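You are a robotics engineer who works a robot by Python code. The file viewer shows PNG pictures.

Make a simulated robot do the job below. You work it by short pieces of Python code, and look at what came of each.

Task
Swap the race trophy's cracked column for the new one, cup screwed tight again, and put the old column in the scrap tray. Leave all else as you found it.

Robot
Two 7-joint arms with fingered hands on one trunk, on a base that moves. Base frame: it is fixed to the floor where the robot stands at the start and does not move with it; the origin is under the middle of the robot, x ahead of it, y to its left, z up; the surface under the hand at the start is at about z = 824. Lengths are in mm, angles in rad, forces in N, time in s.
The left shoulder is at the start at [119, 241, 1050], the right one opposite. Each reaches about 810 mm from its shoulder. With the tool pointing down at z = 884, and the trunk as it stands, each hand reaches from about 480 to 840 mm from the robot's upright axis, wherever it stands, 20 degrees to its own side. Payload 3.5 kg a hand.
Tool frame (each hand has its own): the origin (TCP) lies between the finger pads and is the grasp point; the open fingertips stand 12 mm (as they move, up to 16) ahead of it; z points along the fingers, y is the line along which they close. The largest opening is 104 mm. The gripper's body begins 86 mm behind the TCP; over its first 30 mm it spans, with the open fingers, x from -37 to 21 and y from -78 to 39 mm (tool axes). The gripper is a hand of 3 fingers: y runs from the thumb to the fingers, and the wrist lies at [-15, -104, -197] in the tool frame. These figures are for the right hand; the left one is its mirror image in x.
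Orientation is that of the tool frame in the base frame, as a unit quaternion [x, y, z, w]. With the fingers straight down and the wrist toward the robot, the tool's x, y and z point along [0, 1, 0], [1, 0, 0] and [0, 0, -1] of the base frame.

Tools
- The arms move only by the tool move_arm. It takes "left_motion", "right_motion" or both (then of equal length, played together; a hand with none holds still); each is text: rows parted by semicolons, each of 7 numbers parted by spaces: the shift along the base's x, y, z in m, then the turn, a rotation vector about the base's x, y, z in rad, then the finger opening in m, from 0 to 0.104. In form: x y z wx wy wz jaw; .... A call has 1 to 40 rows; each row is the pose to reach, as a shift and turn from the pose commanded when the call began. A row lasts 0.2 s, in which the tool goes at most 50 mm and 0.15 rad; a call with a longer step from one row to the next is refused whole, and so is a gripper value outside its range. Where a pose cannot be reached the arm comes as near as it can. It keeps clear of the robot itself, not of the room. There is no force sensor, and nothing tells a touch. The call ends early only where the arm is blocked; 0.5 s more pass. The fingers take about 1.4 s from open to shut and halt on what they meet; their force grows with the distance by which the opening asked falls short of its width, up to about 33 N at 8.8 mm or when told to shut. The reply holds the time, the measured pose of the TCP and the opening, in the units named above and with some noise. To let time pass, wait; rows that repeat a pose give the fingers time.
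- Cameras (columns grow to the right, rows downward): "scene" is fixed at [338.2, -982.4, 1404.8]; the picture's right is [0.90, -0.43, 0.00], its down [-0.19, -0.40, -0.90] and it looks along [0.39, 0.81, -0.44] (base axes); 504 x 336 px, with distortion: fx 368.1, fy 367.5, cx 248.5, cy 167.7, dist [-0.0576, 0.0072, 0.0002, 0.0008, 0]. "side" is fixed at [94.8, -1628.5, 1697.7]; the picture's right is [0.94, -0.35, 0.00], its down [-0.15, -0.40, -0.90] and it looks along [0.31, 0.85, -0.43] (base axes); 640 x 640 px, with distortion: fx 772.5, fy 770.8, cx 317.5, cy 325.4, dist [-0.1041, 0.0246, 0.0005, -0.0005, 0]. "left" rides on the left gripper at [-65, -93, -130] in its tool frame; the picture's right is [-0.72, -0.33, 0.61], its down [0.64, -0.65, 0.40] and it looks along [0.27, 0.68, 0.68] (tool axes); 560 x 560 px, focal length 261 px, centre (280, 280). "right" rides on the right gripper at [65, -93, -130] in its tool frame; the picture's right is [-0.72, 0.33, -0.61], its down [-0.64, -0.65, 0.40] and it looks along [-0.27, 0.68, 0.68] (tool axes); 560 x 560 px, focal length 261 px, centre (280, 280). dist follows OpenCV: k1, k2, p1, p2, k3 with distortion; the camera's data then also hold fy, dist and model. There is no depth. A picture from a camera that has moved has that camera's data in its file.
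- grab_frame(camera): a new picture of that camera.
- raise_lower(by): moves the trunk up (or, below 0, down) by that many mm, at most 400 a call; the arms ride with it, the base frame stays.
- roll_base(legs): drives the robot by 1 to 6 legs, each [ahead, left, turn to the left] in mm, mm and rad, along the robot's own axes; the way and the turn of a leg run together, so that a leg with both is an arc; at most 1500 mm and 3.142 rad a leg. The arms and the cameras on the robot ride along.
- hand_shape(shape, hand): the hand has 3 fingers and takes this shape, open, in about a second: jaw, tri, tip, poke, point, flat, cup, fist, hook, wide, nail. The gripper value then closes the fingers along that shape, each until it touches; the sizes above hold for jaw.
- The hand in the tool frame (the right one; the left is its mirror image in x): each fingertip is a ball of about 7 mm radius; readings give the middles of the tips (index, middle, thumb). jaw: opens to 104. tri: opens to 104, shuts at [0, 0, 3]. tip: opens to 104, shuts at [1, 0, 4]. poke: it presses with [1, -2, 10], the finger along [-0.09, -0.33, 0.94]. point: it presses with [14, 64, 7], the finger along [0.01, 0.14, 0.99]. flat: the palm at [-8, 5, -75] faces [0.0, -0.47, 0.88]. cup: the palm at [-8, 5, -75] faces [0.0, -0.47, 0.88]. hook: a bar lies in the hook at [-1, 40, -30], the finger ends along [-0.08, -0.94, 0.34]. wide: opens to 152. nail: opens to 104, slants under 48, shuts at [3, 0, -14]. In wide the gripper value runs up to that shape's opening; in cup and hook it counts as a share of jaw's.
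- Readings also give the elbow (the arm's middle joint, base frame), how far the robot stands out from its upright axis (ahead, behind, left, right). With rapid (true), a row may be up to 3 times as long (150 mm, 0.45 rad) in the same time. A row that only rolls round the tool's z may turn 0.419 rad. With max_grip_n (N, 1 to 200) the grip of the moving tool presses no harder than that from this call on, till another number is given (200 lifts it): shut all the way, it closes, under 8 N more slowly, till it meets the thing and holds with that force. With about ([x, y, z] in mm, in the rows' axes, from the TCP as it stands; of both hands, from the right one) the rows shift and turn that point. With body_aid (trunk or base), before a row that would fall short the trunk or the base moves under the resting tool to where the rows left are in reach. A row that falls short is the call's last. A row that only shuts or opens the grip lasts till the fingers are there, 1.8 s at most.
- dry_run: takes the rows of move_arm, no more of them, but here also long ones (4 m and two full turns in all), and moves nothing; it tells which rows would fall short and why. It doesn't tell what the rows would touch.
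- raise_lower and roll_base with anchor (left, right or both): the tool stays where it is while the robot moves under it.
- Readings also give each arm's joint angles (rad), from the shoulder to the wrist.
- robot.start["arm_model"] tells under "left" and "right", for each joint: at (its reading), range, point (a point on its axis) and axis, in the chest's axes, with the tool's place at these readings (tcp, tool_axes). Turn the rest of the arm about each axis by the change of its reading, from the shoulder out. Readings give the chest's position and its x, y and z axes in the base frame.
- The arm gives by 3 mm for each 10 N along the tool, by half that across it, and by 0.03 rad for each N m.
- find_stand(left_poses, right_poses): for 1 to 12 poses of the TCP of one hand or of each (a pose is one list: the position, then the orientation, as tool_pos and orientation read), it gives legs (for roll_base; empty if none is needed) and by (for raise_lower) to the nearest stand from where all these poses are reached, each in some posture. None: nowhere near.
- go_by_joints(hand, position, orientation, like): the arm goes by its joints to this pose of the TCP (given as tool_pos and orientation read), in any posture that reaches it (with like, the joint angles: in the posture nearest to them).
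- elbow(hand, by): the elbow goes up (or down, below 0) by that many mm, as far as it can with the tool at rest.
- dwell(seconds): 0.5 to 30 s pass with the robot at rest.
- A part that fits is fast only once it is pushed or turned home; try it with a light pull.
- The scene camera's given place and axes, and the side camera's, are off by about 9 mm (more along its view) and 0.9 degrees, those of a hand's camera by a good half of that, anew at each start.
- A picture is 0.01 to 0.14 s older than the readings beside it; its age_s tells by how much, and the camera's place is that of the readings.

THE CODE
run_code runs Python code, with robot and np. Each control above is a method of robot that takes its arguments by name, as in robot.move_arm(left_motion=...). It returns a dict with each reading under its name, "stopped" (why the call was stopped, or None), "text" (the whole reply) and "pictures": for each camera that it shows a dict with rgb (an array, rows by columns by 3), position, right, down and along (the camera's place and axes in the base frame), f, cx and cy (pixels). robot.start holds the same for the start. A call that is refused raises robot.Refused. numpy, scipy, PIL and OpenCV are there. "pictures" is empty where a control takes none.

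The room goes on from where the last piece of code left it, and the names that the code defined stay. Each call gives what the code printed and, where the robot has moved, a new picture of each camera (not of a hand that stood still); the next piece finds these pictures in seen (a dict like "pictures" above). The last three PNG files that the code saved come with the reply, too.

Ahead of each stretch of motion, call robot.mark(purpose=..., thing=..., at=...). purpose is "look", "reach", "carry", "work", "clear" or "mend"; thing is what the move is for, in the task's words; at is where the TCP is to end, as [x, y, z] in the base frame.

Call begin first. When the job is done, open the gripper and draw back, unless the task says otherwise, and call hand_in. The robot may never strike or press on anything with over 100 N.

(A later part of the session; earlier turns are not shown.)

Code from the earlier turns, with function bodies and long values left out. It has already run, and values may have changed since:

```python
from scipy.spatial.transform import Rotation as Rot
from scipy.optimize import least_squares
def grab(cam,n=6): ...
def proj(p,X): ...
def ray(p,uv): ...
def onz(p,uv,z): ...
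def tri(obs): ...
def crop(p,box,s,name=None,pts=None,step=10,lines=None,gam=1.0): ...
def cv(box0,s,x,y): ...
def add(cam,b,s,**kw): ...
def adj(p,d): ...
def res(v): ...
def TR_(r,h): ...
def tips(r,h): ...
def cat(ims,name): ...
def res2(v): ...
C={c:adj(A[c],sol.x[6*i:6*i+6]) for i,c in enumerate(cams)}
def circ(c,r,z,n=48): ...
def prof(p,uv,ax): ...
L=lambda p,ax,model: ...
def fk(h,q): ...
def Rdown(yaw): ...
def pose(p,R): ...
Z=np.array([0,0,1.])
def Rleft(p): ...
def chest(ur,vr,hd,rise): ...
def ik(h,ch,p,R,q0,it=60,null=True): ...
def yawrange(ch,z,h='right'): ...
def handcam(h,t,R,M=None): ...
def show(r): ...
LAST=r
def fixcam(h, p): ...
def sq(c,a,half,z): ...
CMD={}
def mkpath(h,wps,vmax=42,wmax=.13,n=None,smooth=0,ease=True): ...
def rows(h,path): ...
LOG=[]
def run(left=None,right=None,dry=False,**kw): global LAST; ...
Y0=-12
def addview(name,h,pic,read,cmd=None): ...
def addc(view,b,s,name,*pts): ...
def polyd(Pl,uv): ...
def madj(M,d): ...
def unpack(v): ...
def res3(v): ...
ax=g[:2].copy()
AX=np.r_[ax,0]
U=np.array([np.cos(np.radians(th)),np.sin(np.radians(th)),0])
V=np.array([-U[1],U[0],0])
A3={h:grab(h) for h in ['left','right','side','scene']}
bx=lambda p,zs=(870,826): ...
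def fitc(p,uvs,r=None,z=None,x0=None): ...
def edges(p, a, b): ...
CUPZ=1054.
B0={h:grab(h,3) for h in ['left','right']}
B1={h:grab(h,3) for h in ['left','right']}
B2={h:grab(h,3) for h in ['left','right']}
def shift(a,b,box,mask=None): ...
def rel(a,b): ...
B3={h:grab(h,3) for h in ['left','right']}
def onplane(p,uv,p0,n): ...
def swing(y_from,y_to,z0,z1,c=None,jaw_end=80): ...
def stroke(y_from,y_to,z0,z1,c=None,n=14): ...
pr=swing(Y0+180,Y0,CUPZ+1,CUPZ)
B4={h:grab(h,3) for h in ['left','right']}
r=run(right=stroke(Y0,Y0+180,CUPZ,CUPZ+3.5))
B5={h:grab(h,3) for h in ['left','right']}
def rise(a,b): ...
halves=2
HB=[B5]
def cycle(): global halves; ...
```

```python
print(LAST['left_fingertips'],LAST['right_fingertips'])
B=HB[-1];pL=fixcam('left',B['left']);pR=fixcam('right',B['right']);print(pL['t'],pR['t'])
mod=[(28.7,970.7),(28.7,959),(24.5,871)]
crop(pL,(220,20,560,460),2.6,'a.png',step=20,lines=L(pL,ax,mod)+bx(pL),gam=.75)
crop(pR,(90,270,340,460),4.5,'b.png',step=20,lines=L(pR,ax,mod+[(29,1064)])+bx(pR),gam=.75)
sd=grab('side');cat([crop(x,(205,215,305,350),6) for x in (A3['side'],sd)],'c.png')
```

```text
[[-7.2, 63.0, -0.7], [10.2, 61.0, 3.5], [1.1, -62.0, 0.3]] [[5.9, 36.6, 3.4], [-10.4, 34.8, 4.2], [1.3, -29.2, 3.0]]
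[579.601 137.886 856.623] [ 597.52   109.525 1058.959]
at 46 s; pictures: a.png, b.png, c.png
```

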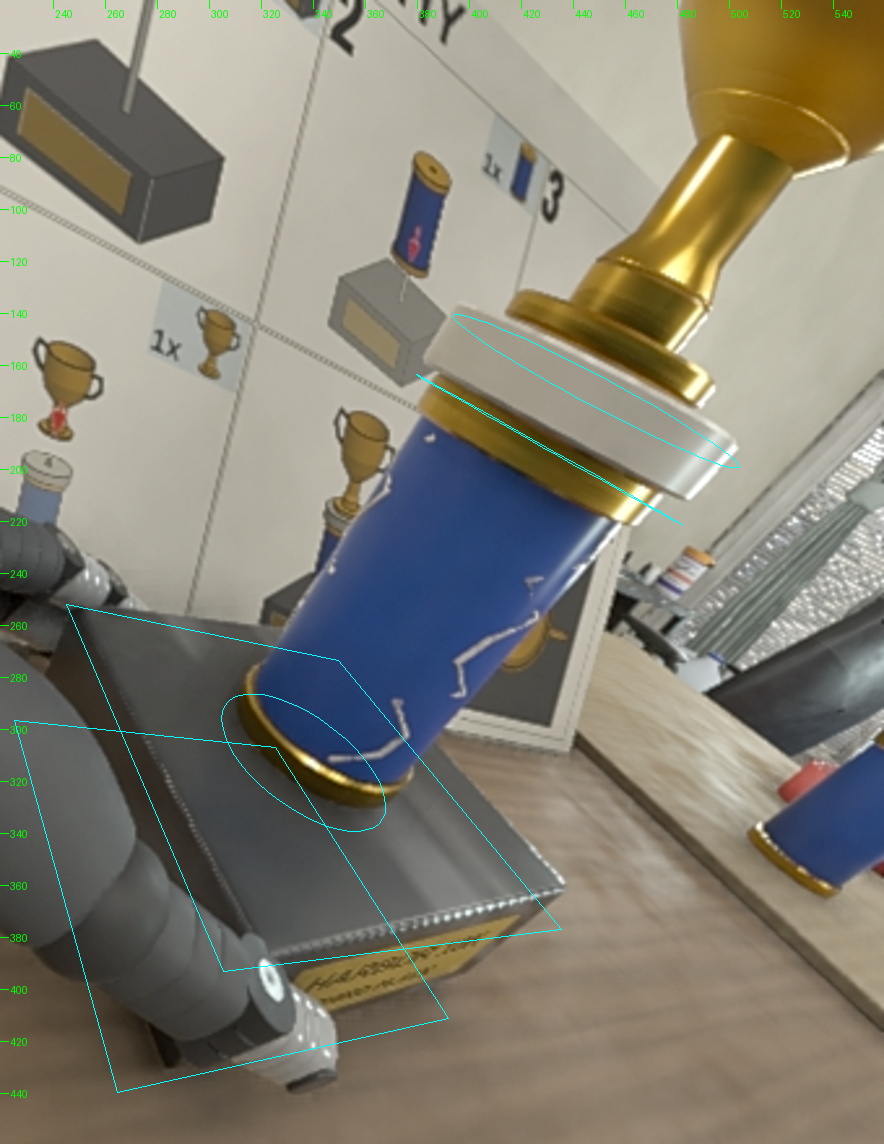

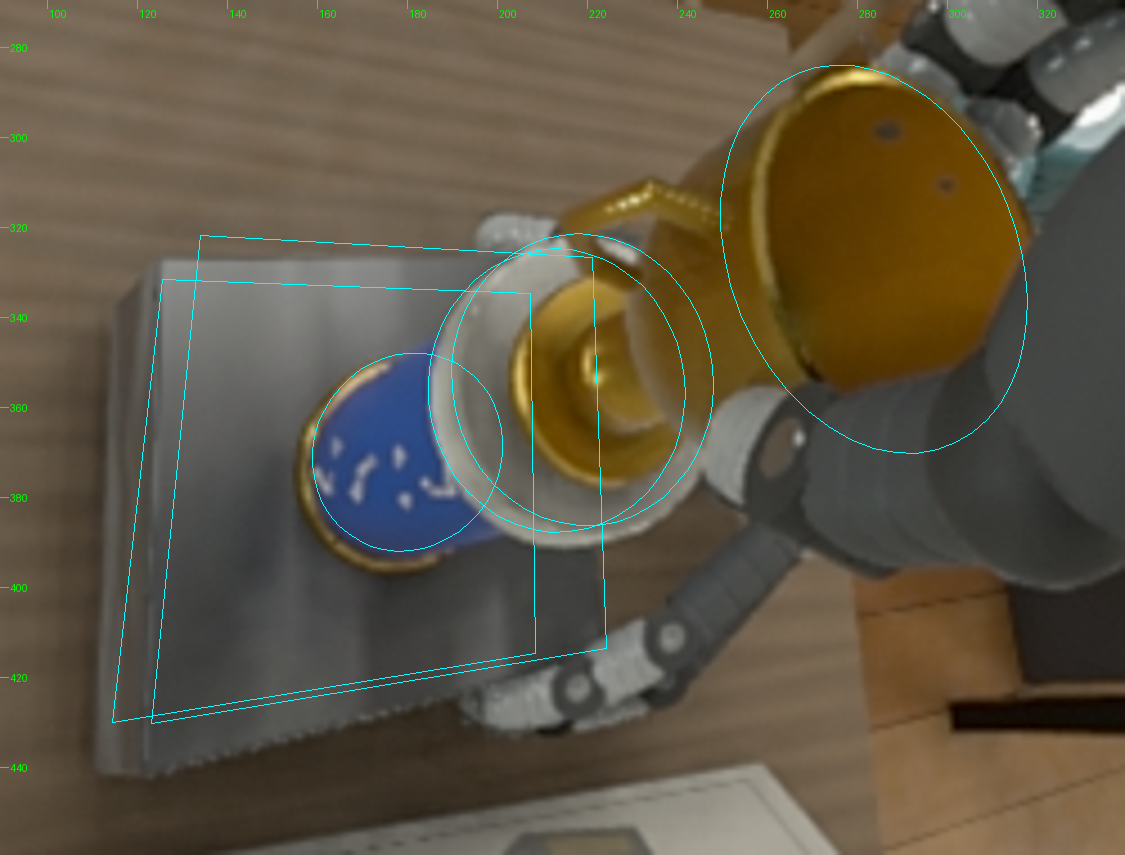

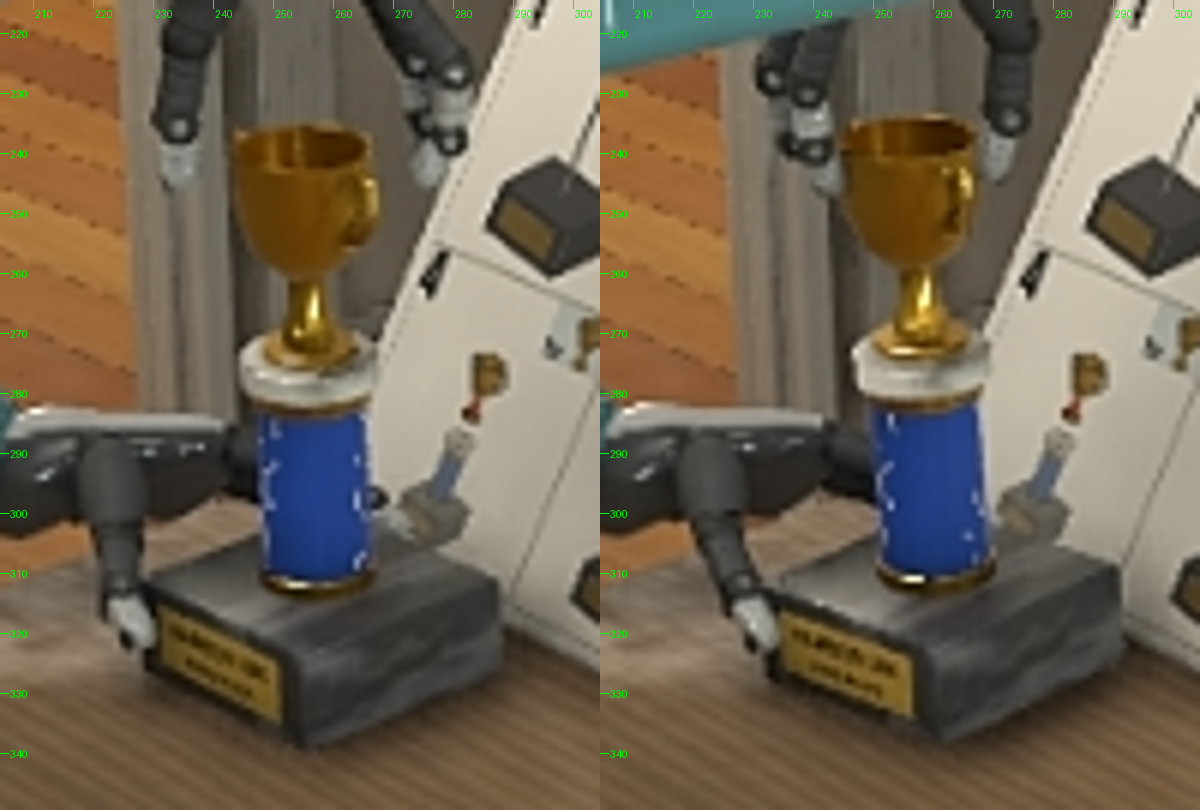

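```python
def fitbase(obs,cobs,x0):
    def f(v):
        R=Rot.from_rotvec(v[3:]).as_matrix();r=[]
        for p,loc,uv in obs: r+=list(proj(p,v[:3]+R@np.array(loc))[0]-uv)
        for p,(rr,z),uv in cobs: r.append(polyd(proj(p,v[:3]+circ((0,0),rr,z,80)@R.T),uv))
        return r
    s=least_squares(f,x0,x_scale=[1,1,1,.01,.01,.01]);return s.x,s.fun
hb=53.7
a_=lambda x,y:cv((220,20),2.6,x,y);b_=lambda x,y:cv((90,270),4.5,x,y)
obs=[(pL,(hb,hb,0),a_(68,603)),(pL,(-hb,-hb,0),a_(566,884)),(pR,(-hb,-hb,0),b_(158,261)),(pR,(hb,-hb,0),b_(143,778))]
cobs=[(pL,(24.5,0),a_(238,700)),(pL,(24.5,0),a_(370,806)),(pR,(24.5,0),b_(295,480)),(pR,(24.5,0),b_(400,574)),(pL,(28.7,89),a_(424,368)),(pL,(28.7,89),a_(693,500)),(pL,(28.7,100.7),a_(456,305)),(pL,(28.7,100.7),a_(740,448)),(pR,(28.7,89),b_(431,400)),(pR,(28.7,89),b_(560,548))]
x,f=fitbase(obs,cobs,[598,103,872,0,0,.43]);print(x,f.round(1));R=Rot.from_rotvec(x[3:]).as_matrix();print(R[:,2],np.degrees(np.arctan2(R[1,0],R[0,0])))
print([ (x[:3]+R@np.array([i*hb,j*hb,-44])).round(1) for i,j in [(1,1),(-1,1),(1,-1),(-1,-1)]],x[:3]+R@np.array([0,0,185]))
```

```text
[598.749 107.306 873.237  -0.048  -0.03    0.481] [ 2.  -0.5  1.1 -0.2 -0.5  0.9  1.1 -0.7  1.4  1.8  1.  -0.5 -1.1 -2.9  0.9  1.1 -0.1 -0.3]
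[-0.04   0.039  0.998] 27.592978826464055
[array([623.3, 178. , 827.4]), array([528.1, 128.3, 825.5]), array([672.9,  82.9, 833.1]), array([577.7,  33.2, 831.2])] [ 591.297  114.531 1057.946]
at 46 s; pictures: none, as the robot has not moved
```

```python
AX=np.array([600.8,105.3,0]);ax=AX[:2].copy();OFF=np.array([1.2,0,0])
robot.mark(purpose='mend',thing='race trophy: set it level',at=list(AX+Z*CUPZ))
r=run(right=mkpath('right',[(AX+OFF+Z*(CUPZ+.5),Rdown(Y0+180),0)],n=3))
robot.mark(purpose='work',thing='unscrew the cup',at=list(AX+Z*CUPZ))
r=run(right=swing(Y0+180,Y0,CUPZ+1,CUPZ,c=AX+OFF)[:-1]);print(r['left_fingertips'])
B6={h:grab(h,4) for h in ['left','right']}
pL=fixcam('left',B6['left']);pR=fixcam('right',B6['right']);print(pL['t'],pR['t'])
th=27.6
crop(pL,(220,20,560,460),2.6,'a.png',step=20,lines=L(pL,ax,mod)+bx(pL),gam=.75)
crop(pR,(90,270,340,480),4.5,'b.png',step=20,lines=L(pR,ax,mod+[(29,1064)])+bx(pR),gam=.75)
```

```text
t 47.0 stopped None
left [580.4 138.7 854.9] dev [-0.   0.3  0.9] [ 0.54 -0.39 -0.34] grip 102.3 q [ 0.73  0.18 -1.23  1.2   1.81 -0.15  0.15]
right [ 603.   104.2 1056.2] dev [ 1.  -1.1  1.7] [ 0.39 -0.12 -0.02] grip 49.8 q [ 1.79  0.64 -1.74  1.3   2.33 -1.57 -1.69]
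t 55.2 stopped None
left [580.1 138.6 854.9] dev [-0.3  0.2  0.9] [ 0.44 -0.59 -0.62] grip 102.2 q [ 0.71  0.18 -1.2   1.19  1.79 -0.17  0.13]
right [ 600.9  105.1 1054.8] dev [-1.1 -0.2  0.8] [ 0.    0.   -0.18] grip 81.6 q [ 2.08  0.54 -2.    2.04  1.29 -1.64  2.28]
[[-7.2, 63.0, -0.7], [11.1, 60.9, 3.8], [-0.6, -60.5, 1.6]]
[581.17  136.5   856.502] [ 600.924  105.414 1054.487]
at 55 s; pictures: scene, right, side, a.png, b.png
```

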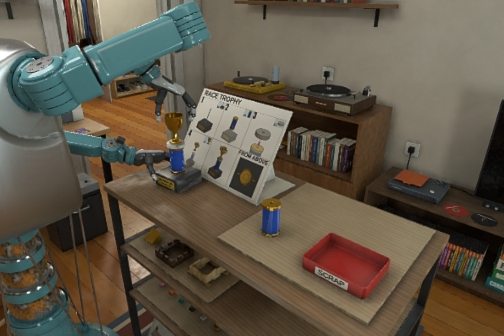

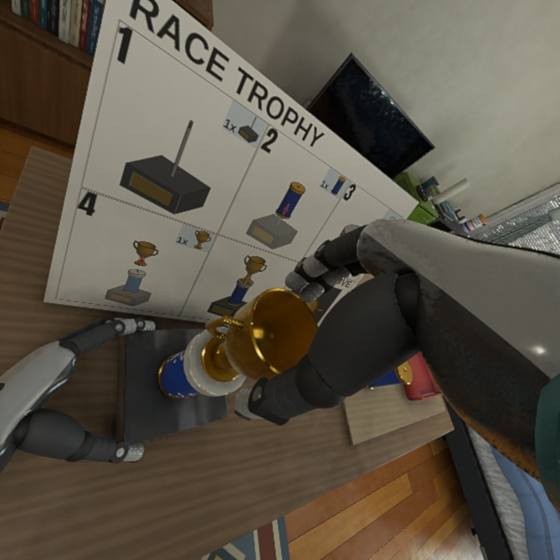

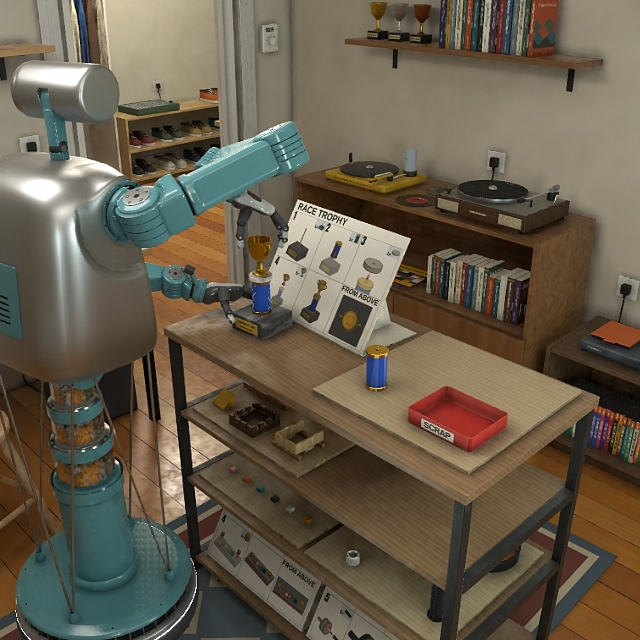

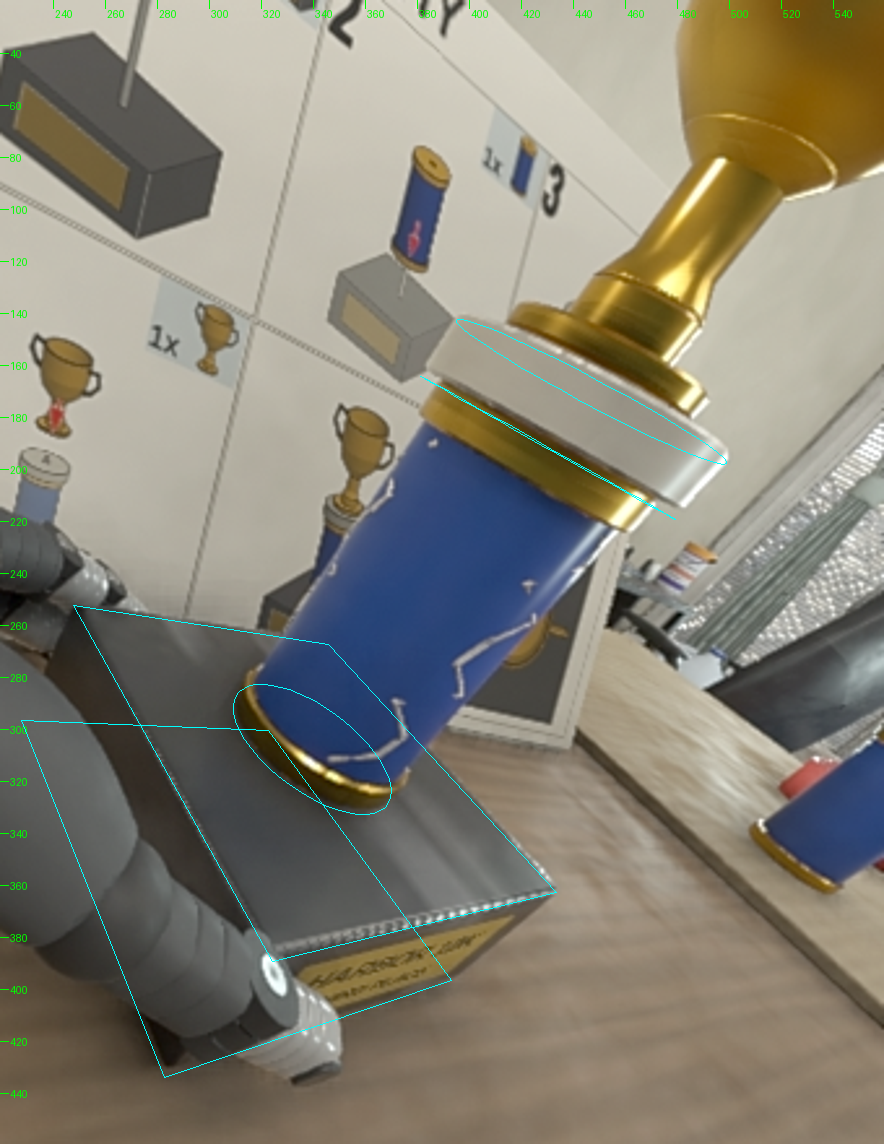

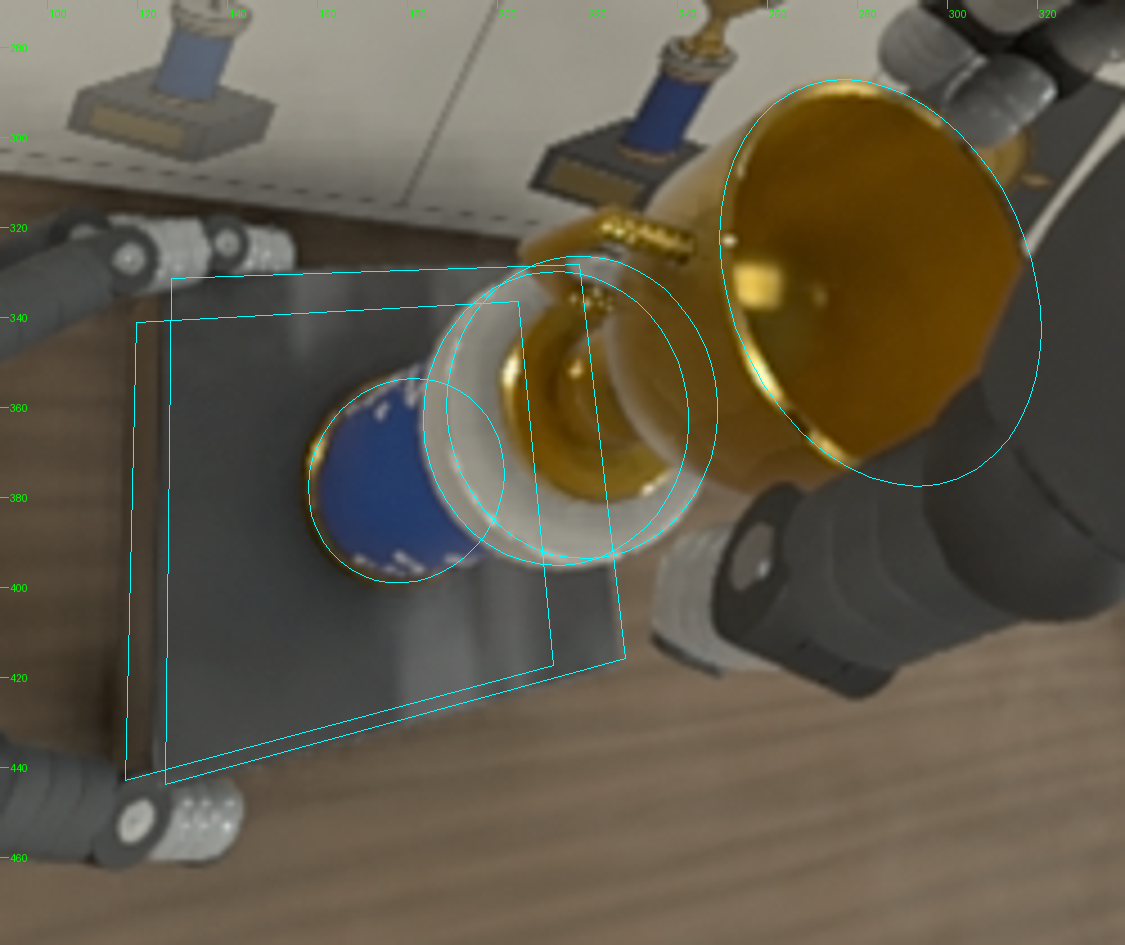

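```python
def rise(a,b):
    cup=(shift(a,b,(440,108,475,138))[:2]+shift(a,b,(480,125,505,165))[:2])/2
    disc=(shift(a,b,(380,148,405,180))[:2]+shift(a,b,(478,185,505,216))[:2])/2
    d=np.array([1.65,-2.08]);return round(float((cup-disc)@d/(d@d)),2),disc
r=run(right=[(AX+OFF+Z*CUPZ,Rdown(Y0),0)]+stroke(Y0,Y0+180,CUPZ,CUPZ+3.2,c=AX+OFF));halves+=1
B={h:grab(h,3) for h in ['left','right']};HB.append(B)
print(LAST['left_fingertips'],LAST['right_fingertips'])
cat([crop(b['left'],(380,50,560,240),3.6,step=10) for b in (B6,B)],'b.png')
print(halves,rise(B6['left'],B['left']))
```

```text
t 59.7 stopped None
left [581.4 137.4 854.8] dev [ 1.  -1.   0.8] [ 0.51 -0.48 -0.17] grip 102.4 q [ 0.72  0.17 -1.21  1.18  1.8  -0.16  0.14]
right [ 601.8  106.1 1057.3] dev [-0.2  0.8  0.1] [ 0.66  0.09 -0.18] grip 45.4 q [ 1.79  0.64 -1.74  1.31  2.34 -1.57 -1.69]
[[-7.2, 63.0, -0.7], [11.1, 60.9, 3.8], [-1.3, -60.9, 1.4]] [[6.4, 29.7, 4.0], [-11.5, 28.9, 4.2], [-2.1, -34.0, 3.4]]
4 (0.31, array([-0.445, -0.985]))
at 60 s; pictures: scene, right, side, b.png
```

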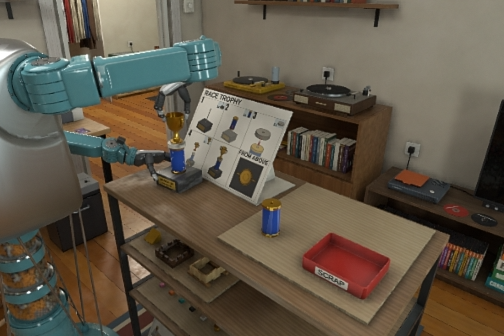

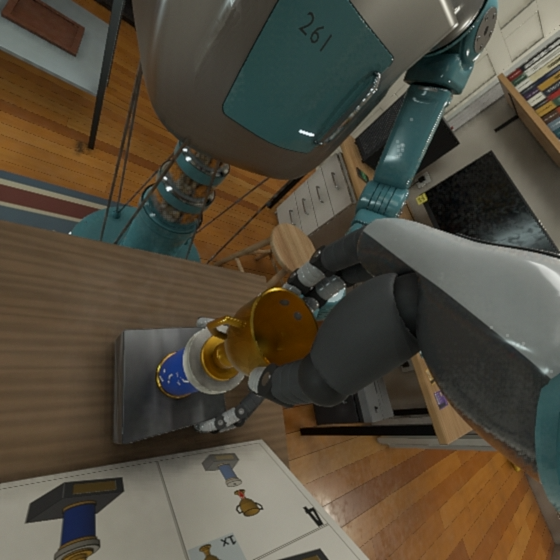

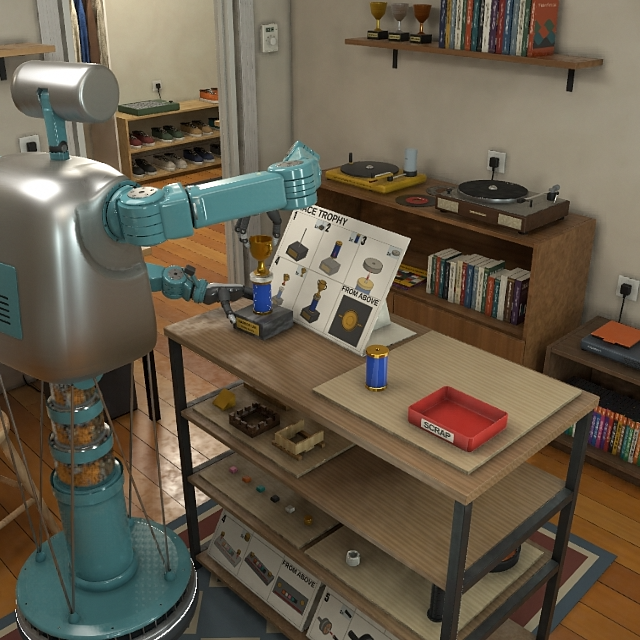

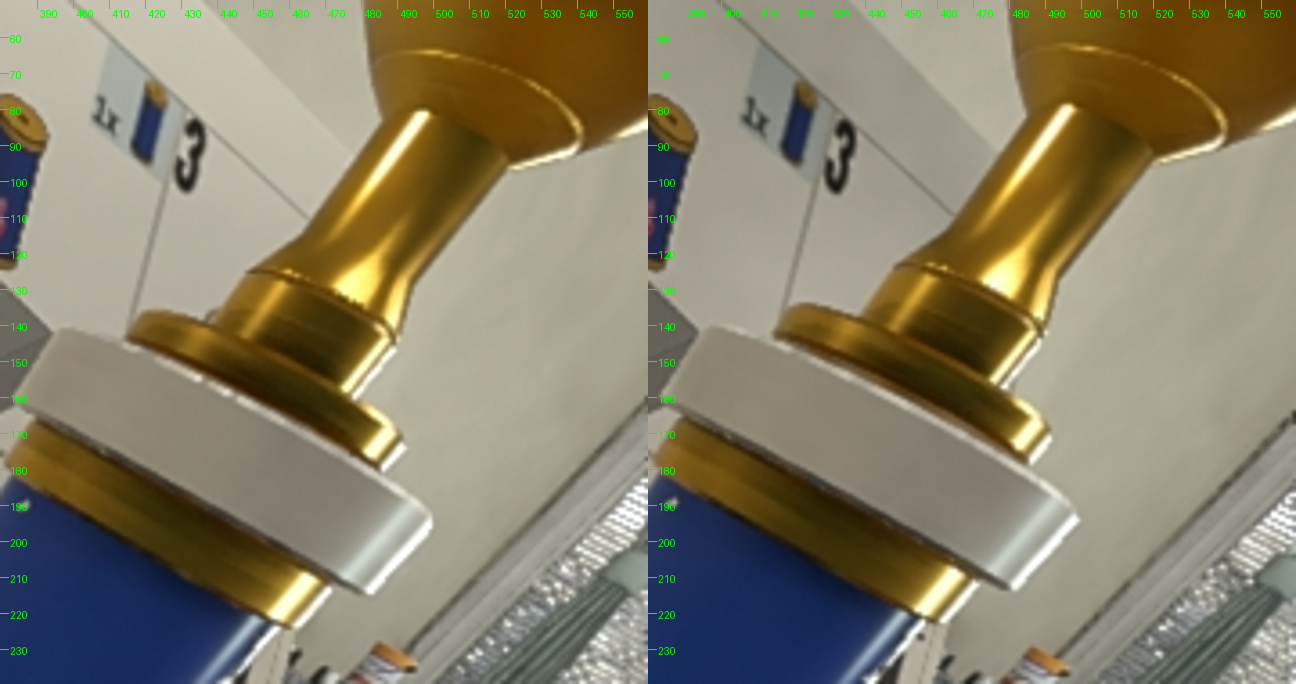

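```python
def cycle(lift=3.8):
    global halves
    run(right=swing(Y0+180,Y0,CUPZ+1,CUPZ,c=AX+OFF)+stroke(Y0,Y0+180,CUPZ,CUPZ+lift,c=AX+OFF));halves+=1
    B={h:grab(h,3) for h in ['left','right']};HB.append(B)
    print(LAST['left_fingertips'],LAST['right_fingertips'])
    cat([crop(b['left'],(380,50,560,240),3.6,step=10) for b in HB[-2:]],'b.png')
    try: x=rise(HB[-2]['left'],B['left'])
    except Exception: x=(99,None)
    print(halves,x);return x
CUPZ=1054.5
x=cycle()
```

```text
t 72.2 stopped None
left [581.3 137.7 854.6] dev [ 0.9 -0.7  0.6] [ 0.54 -0.62 -0.08] grip 102.4 q [ 0.73  0.18 -1.23  1.19  1.8  -0.15  0.15]
right [ 600.2  104.4 1056.8] dev [-1.8 -0.9 -1.5] [ 0.34  0.13 -0.18] grip 46.3 q [ 1.8   0.64 -1.75  1.31  2.34 -1.57 -1.69]
[[-7.2, 63.0, -0.7], [10.5, 60.9, 4.1], [-1.3, -60.9, 1.4]] [[4.9, 30.4, 3.8], [-11.3, 30.1, 3.9], [-0.2, -33.2, 2.1]]
5 (0.6, array([1.24 , 0.635]))
at 72 s; pictures: scene, side, b.png
```

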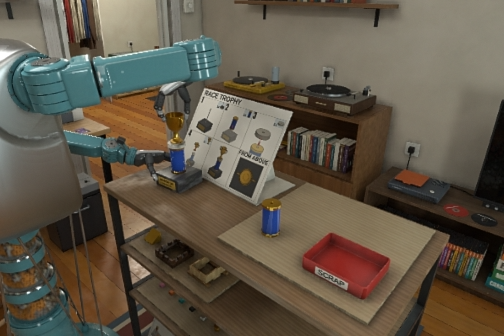

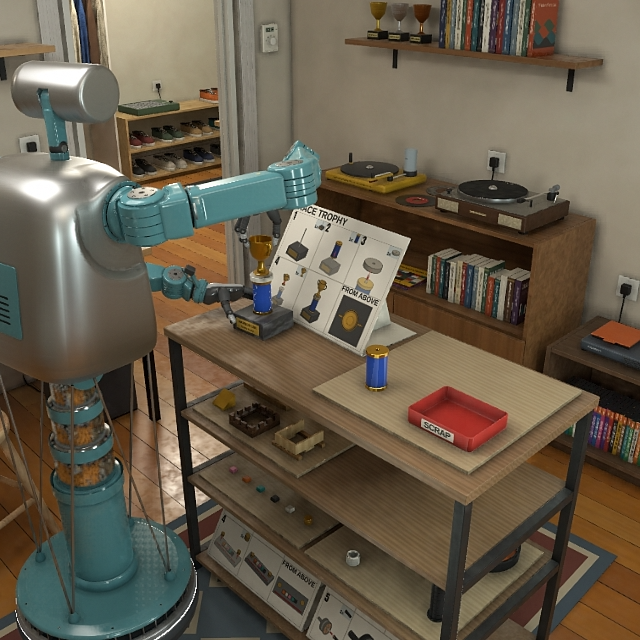

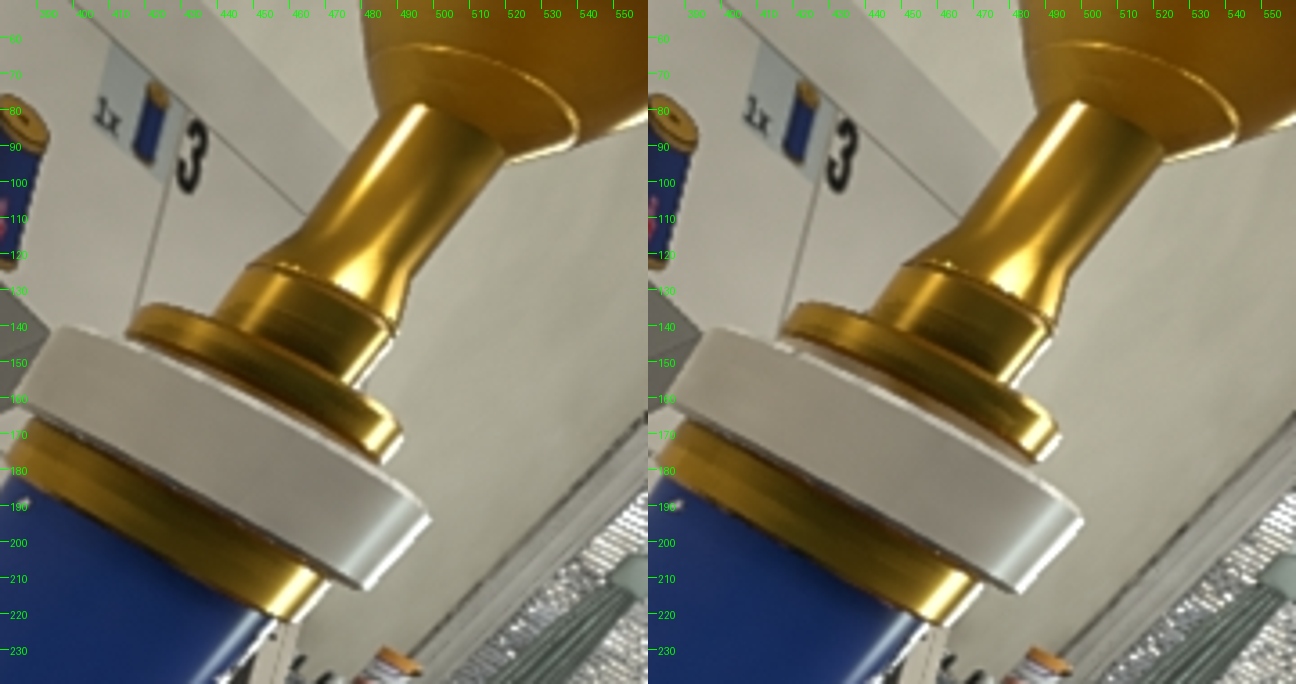

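```python
for i in range(3):
    CUPZ+=.5
    x=cycle()
    if x[0]>1.2 or np.abs(x[1]).max()>3.5 or LAST['stopped']: break
```

```text
t 85.0 stopped None
left [580.9 138.  855.6] dev [ 0.5 -0.4  1.6] [ 0.52 -0.53  0.05] grip 102.4 q [ 0.73  0.18 -1.22  1.2   1.79 -0.15  0.16]
right [ 601.1  104.7 1058. ] dev [-0.9 -0.6 -0.8] [0.11 0.23 0.07] grip 47.1 q [ 1.8   0.64 -1.75  1.31  2.34 -1.57 -1.69]
[[-7.2, 63.0, -0.7], [10.8, 60.7, 4.6], [-1.3, -60.9, 1.4]] [[4.9, 30.4, 3.8], [-10.4, 30.5, 3.5], [0.8, -33.6, 2.3]]
6 (0.35, array([-1.  ,  0.61]))
t 98.5 stopped None
left [580.7 138.5 855.3] dev [0.3 0.1 1.3] [ 0.54 -0.62 -0.08] grip 102.5 q [ 0.74  0.19 -1.25  1.21  1.77 -0.13  0.2 ]
right [ 601.5  106.6 1058.1] dev [-0.5  1.3 -1.2] [0.25 0.06 0.07] grip 47.1 q [ 1.8   0.64 -1.73  1.3   2.34 -1.58 -1.68]
[[-7.7, 62.4, -0.9], [10.0, 60.2, 4.0], [-1.3, -60.9, 1.4]] [[5.7, 32.4, 4.3], [-11.8, 31.2, 4.2], [0.0, -32.7, 2.8]]
7 (0.55, array([1.   , 0.235]))
t 111.3 stopped None
left [580.9 139.  854.8] dev [0.5 0.6 0.8] [ 0.63 -0.48 -0.06] grip 102.5 q [ 0.72  0.18 -1.21  1.19  1.81 -0.16  0.13]
right [ 600.9  106.5 1059.4] dev [-1.1  1.2 -0.4] [0.02 0.16 0.55] grip 46.6 q [ 1.8   0.63 -1.75  1.3   2.34 -1.58 -1.7 ]
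[[-7.5, 62.8, -0.7], [10.0, 60.2, 4.0], [-1.3, -60.9, 1.4]] [[5.7, 32.4, 4.3], [-10.4, 30.3, 4.1], [-0.6, -32.3, 2.5]]
8 (0.49, array([-0.14 ,  0.385]))
at 111 s; pictures: scene, side, b.png
```

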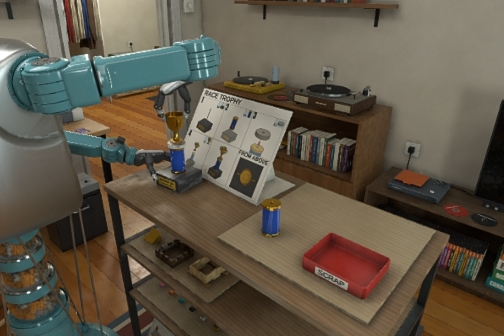

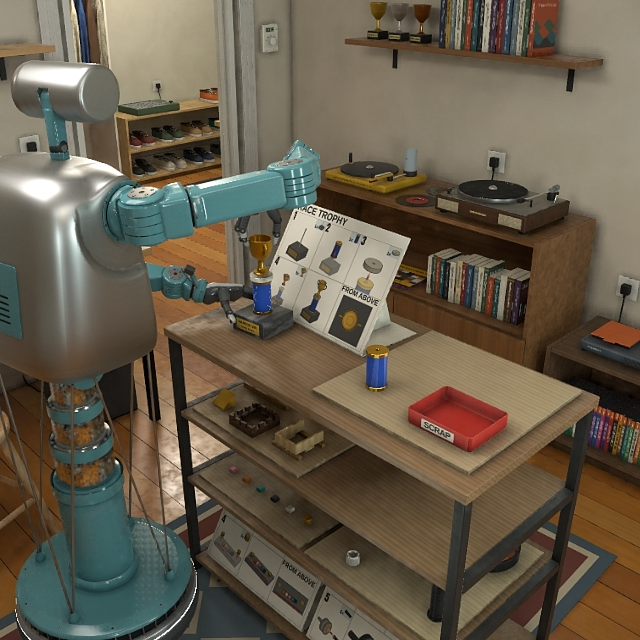

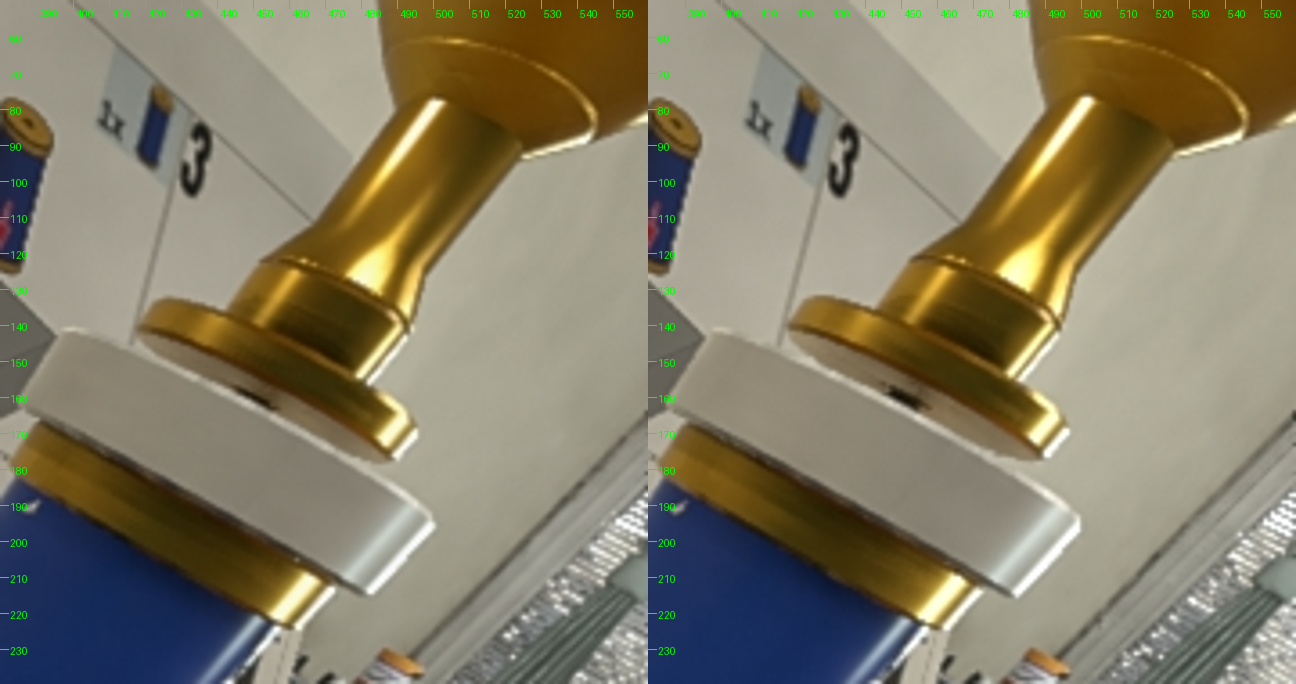

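```python
for i in range(3):
    CUPZ+=.5
    x=cycle()
    if x[0]>1.2 or np.abs(x[1]).max()>3.5 or LAST['stopped']: break
```

```text
t 124.2 stopped None
left [580.9 139.1 854.9] dev [0.5 0.7 0.9] [ 0.73 -0.44 -0.18] grip 102.5 q [ 0.72  0.18 -1.22  1.19  1.8  -0.15  0.14]
right [ 601.6  104.5 1061.6] dev [-0.4 -0.8  1.3] [0.09 0.07 0.23] grip 47.1 q [ 1.8   0.64 -1.74  1.31  2.34 -1.58 -1.69]
[[-6.7, 62.5, -1.2], [10.0, 60.2, 4.0], [-1.3, -60.9, 1.4]] [[6.7, 30.8, 4.3], [-10.4, 30.3, 4.1], [-0.3, -32.8, 3.4]]
9 (4.24, array([-0.135,  0.12 ]))
at 124 s; pictures: scene, side, b.png
```

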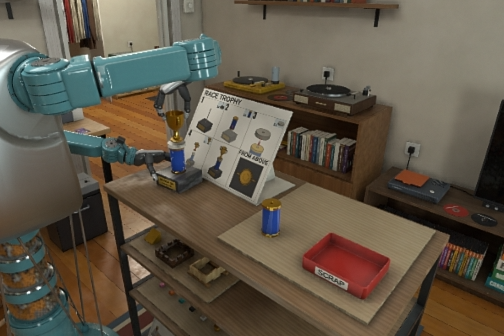

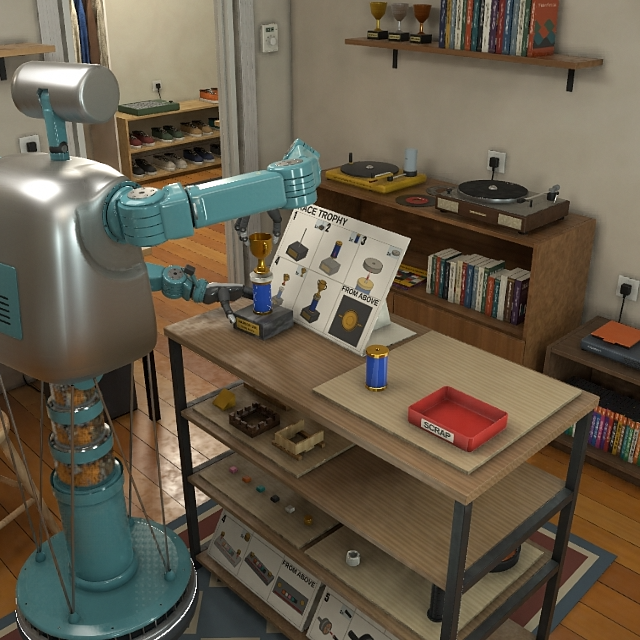

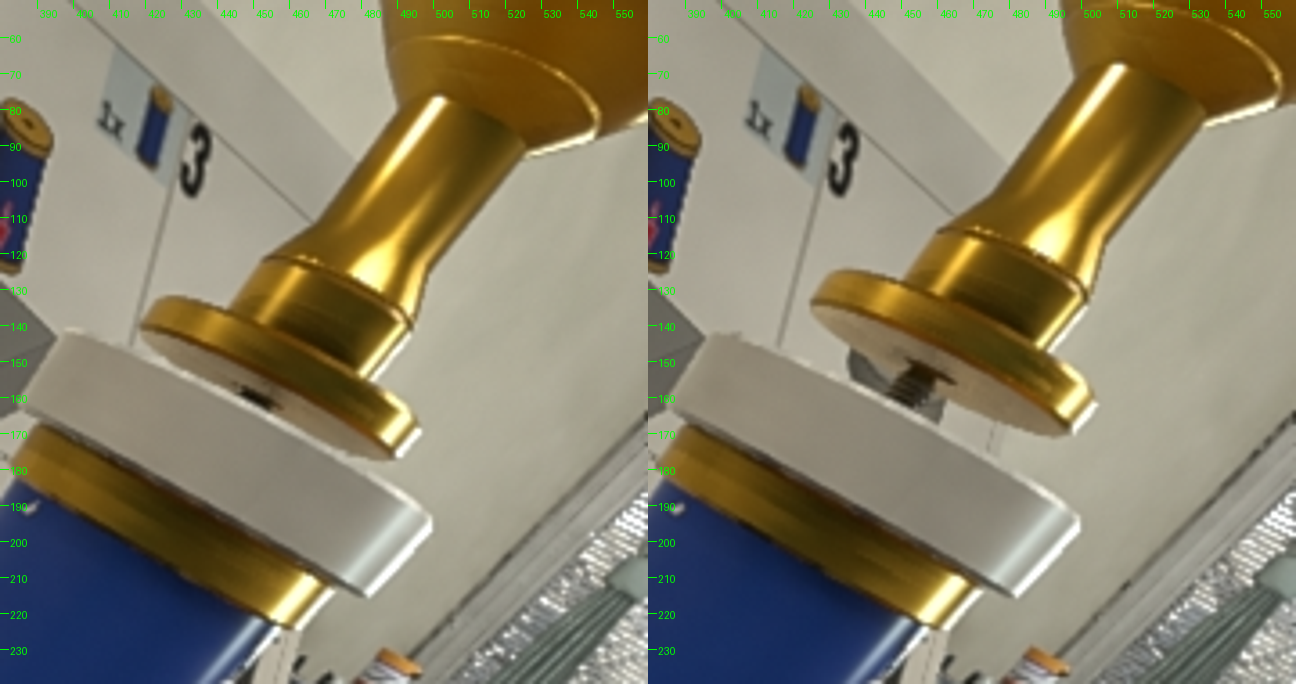

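```python
BFREE=HB[-1];CMD_FREE=list(CMD['right'])
def UV(u,v,z=0): return U*u+V*v+Z*z
CUPXY=UV(540,-388);YC=75
zc=826+81.6
robot.mark(purpose='carry',thing='cup, set aside on the table',at=list(CUPXY+Z*zc))
p0=CMD['right'][0].copy()
up=[(p0+Z*d,Rdown(168),0) for d in (3,9,16)]
sv=list(CMD['right']);CMD['right']=list(up[-1])
pa=mkpath('right',[(p0+Z*26+V*-20,Rdown(160),0),(UV(570,-270,1075),Rdown(120),0),(CUPXY+Z*(zc+70),Rdown(88),0),(CUPXY+Z*(zc+7),Rdown(YC),0)],smooth=1.5,wmax=.125)
CMD['right']=sv
print(len(pa));run(right=up+pa,dry=True)
r=run(right=up+pa)
B7={h:grab(h,4) for h in ['left','right','side']}
crop(B7['left'],(360,100,540,260),6,'a.png')
crop(B7['side'],(220,250,340,390),7,'b.png')
```

```text
15
every row is in reach
right fingertips at the last pose, as now bent (base frame): [[650.0, -117.0, 911.0], [666.0, -123.0, 911.0], [639.0, -181.0, 912.0]]
t 128.2 stopped None
left [580.8 139.2 854.8] dev [0.4 0.8 0.8] [ 0.73 -0.44 -0.18] grip 102.5 q [ 0.73  0.18 -1.22  1.2   1.8  -0.15  0.15]
right [ 646.  -149.2  914.6] dev [-2.2 -0.8 -0. ] [0.01 0.11 0.41] grip 47.1 q [ 1.72  1.71 -2.06  1.96  1.83 -0.61 -0.7 ]
at 128 s; pictures: scene, right, side, a.png, b.png
```

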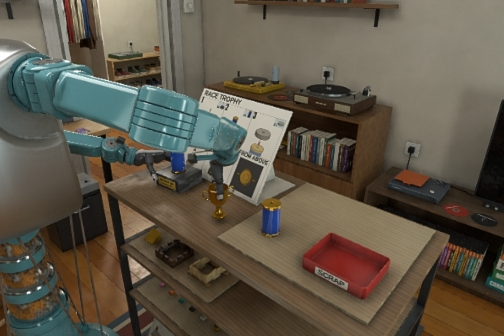

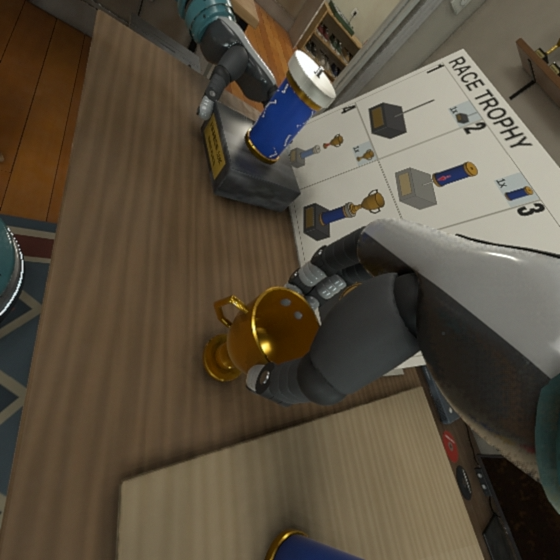

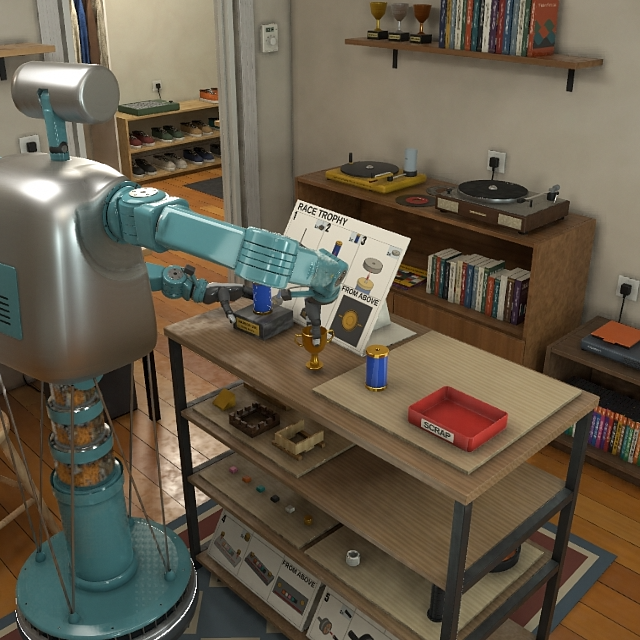

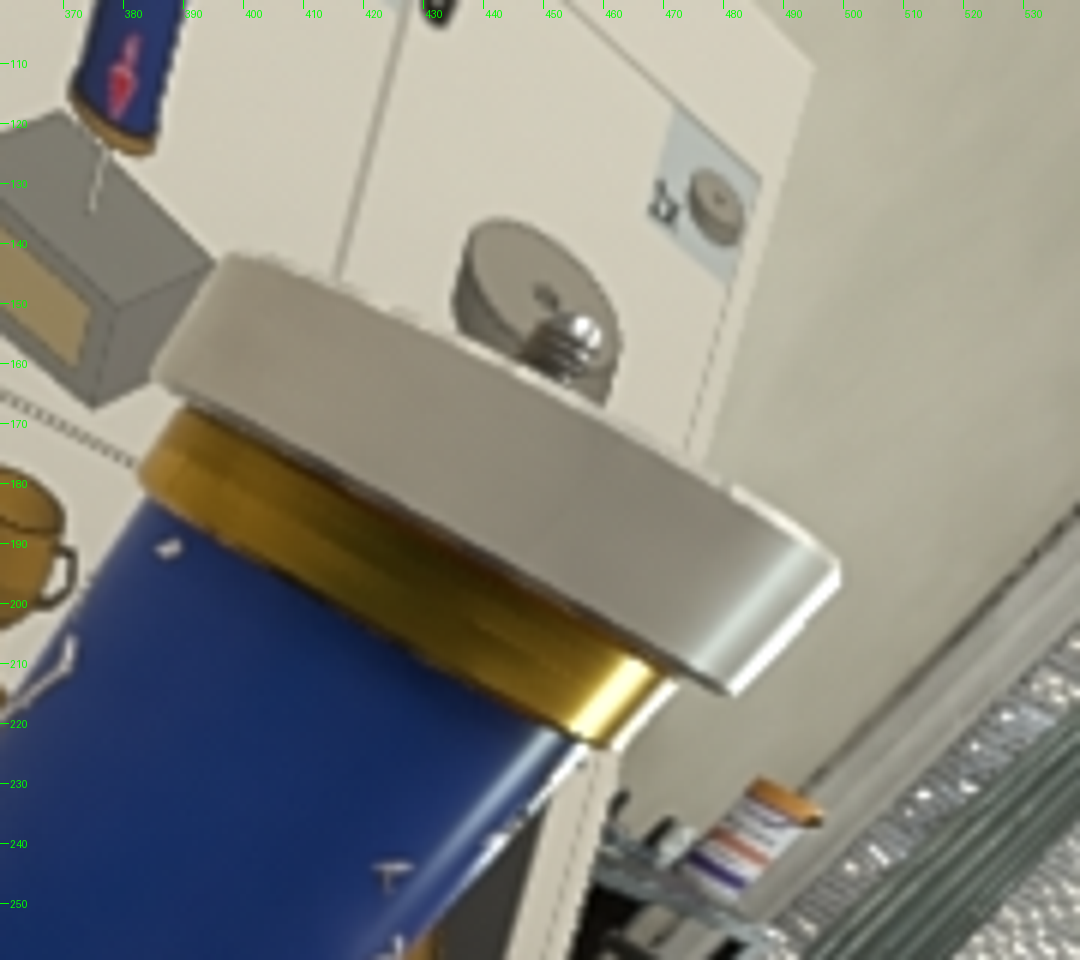

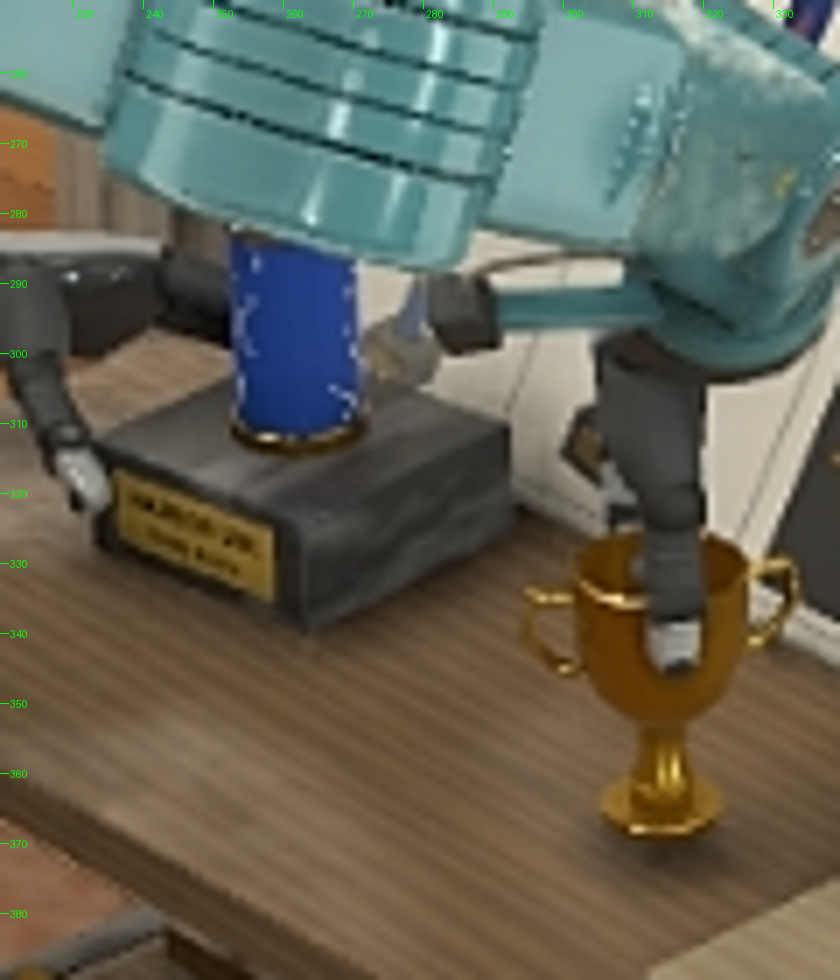

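```python
print('foot',shift(BFREE['right'],B7['right'],(206,340,232,372)),'rim',shift(BFREE['right'],B7['right'],(250,290,290,330)))
r=run(right=[(CUPXY+Z*(zc+d),Rdown(YC),0) for d in (4,1.5,-.5,-2)])
B8={h:grab(h,4) for h in ['left','right','side']}
print('foot',shift(B7['right'],B8['right'],(206,340,232,372)),'rim',shift(B7['right'],B8['right'],(250,290,290,330)))
print(fixcam('right',B7['right'])['t'],fixcam('right',B8['right'])['t'])
print('side cup',shift(B7['side'],B8['side'],(303,350,326,371)), proj(C['side'],CUPXY+Z*830)-proj(C['side'],CUPXY+Z*839))
cat([crop(b['side'],(290,315,340,385),10) for b in (B7,B8)],'b.png')
```

```text
Traceback (most recent call last):
  File "code39", line 2, in <module>
    print('foot',shift(BFREE['right'],B7['right'],(206,340,232,372)),'rim',shift(BFREE['right'],B7['right'],(250,290,290,330)))
                 ~~~~~^^^^^^^^^^^^^^^^^^^^^^^^^^^^^^^^^^^^^^^^^^^^^^
  File "code25", line 5, in shift
    cc,W=cv2.findTransformECC(ga[y0:y1,x0:x1],gb,W,cv2.MOTION_TRANSLATION,(3,100,1e-5),None,1)
         ~~~~~~~~~~~~~~~~~~~~^^^^^^^^^^^^^^^^^^^^^^^^^^^^^^^^^^^^^^^^^^^^^^^^^^^^^^^^^^^^^^^^^
cv2.error: OpenCV(4.12.0) /io/opencv/modules/video/src/ecc.cpp:589: error: (-7:Iterations do not converge) The algorithm stopped before its convergence. The correlation is going to be minimized. Images may be uncorrelated or non-overlapped in function 'findTransformECC'
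at 128 s; pictures: none, as the robot has not moved
```

```python
cat([crop(b['right'],(190,275,330,400),4.8,step=10) for b in (BFREE,B7)],'a.png')
```

```text
at 128 s; pictures: a.png
```

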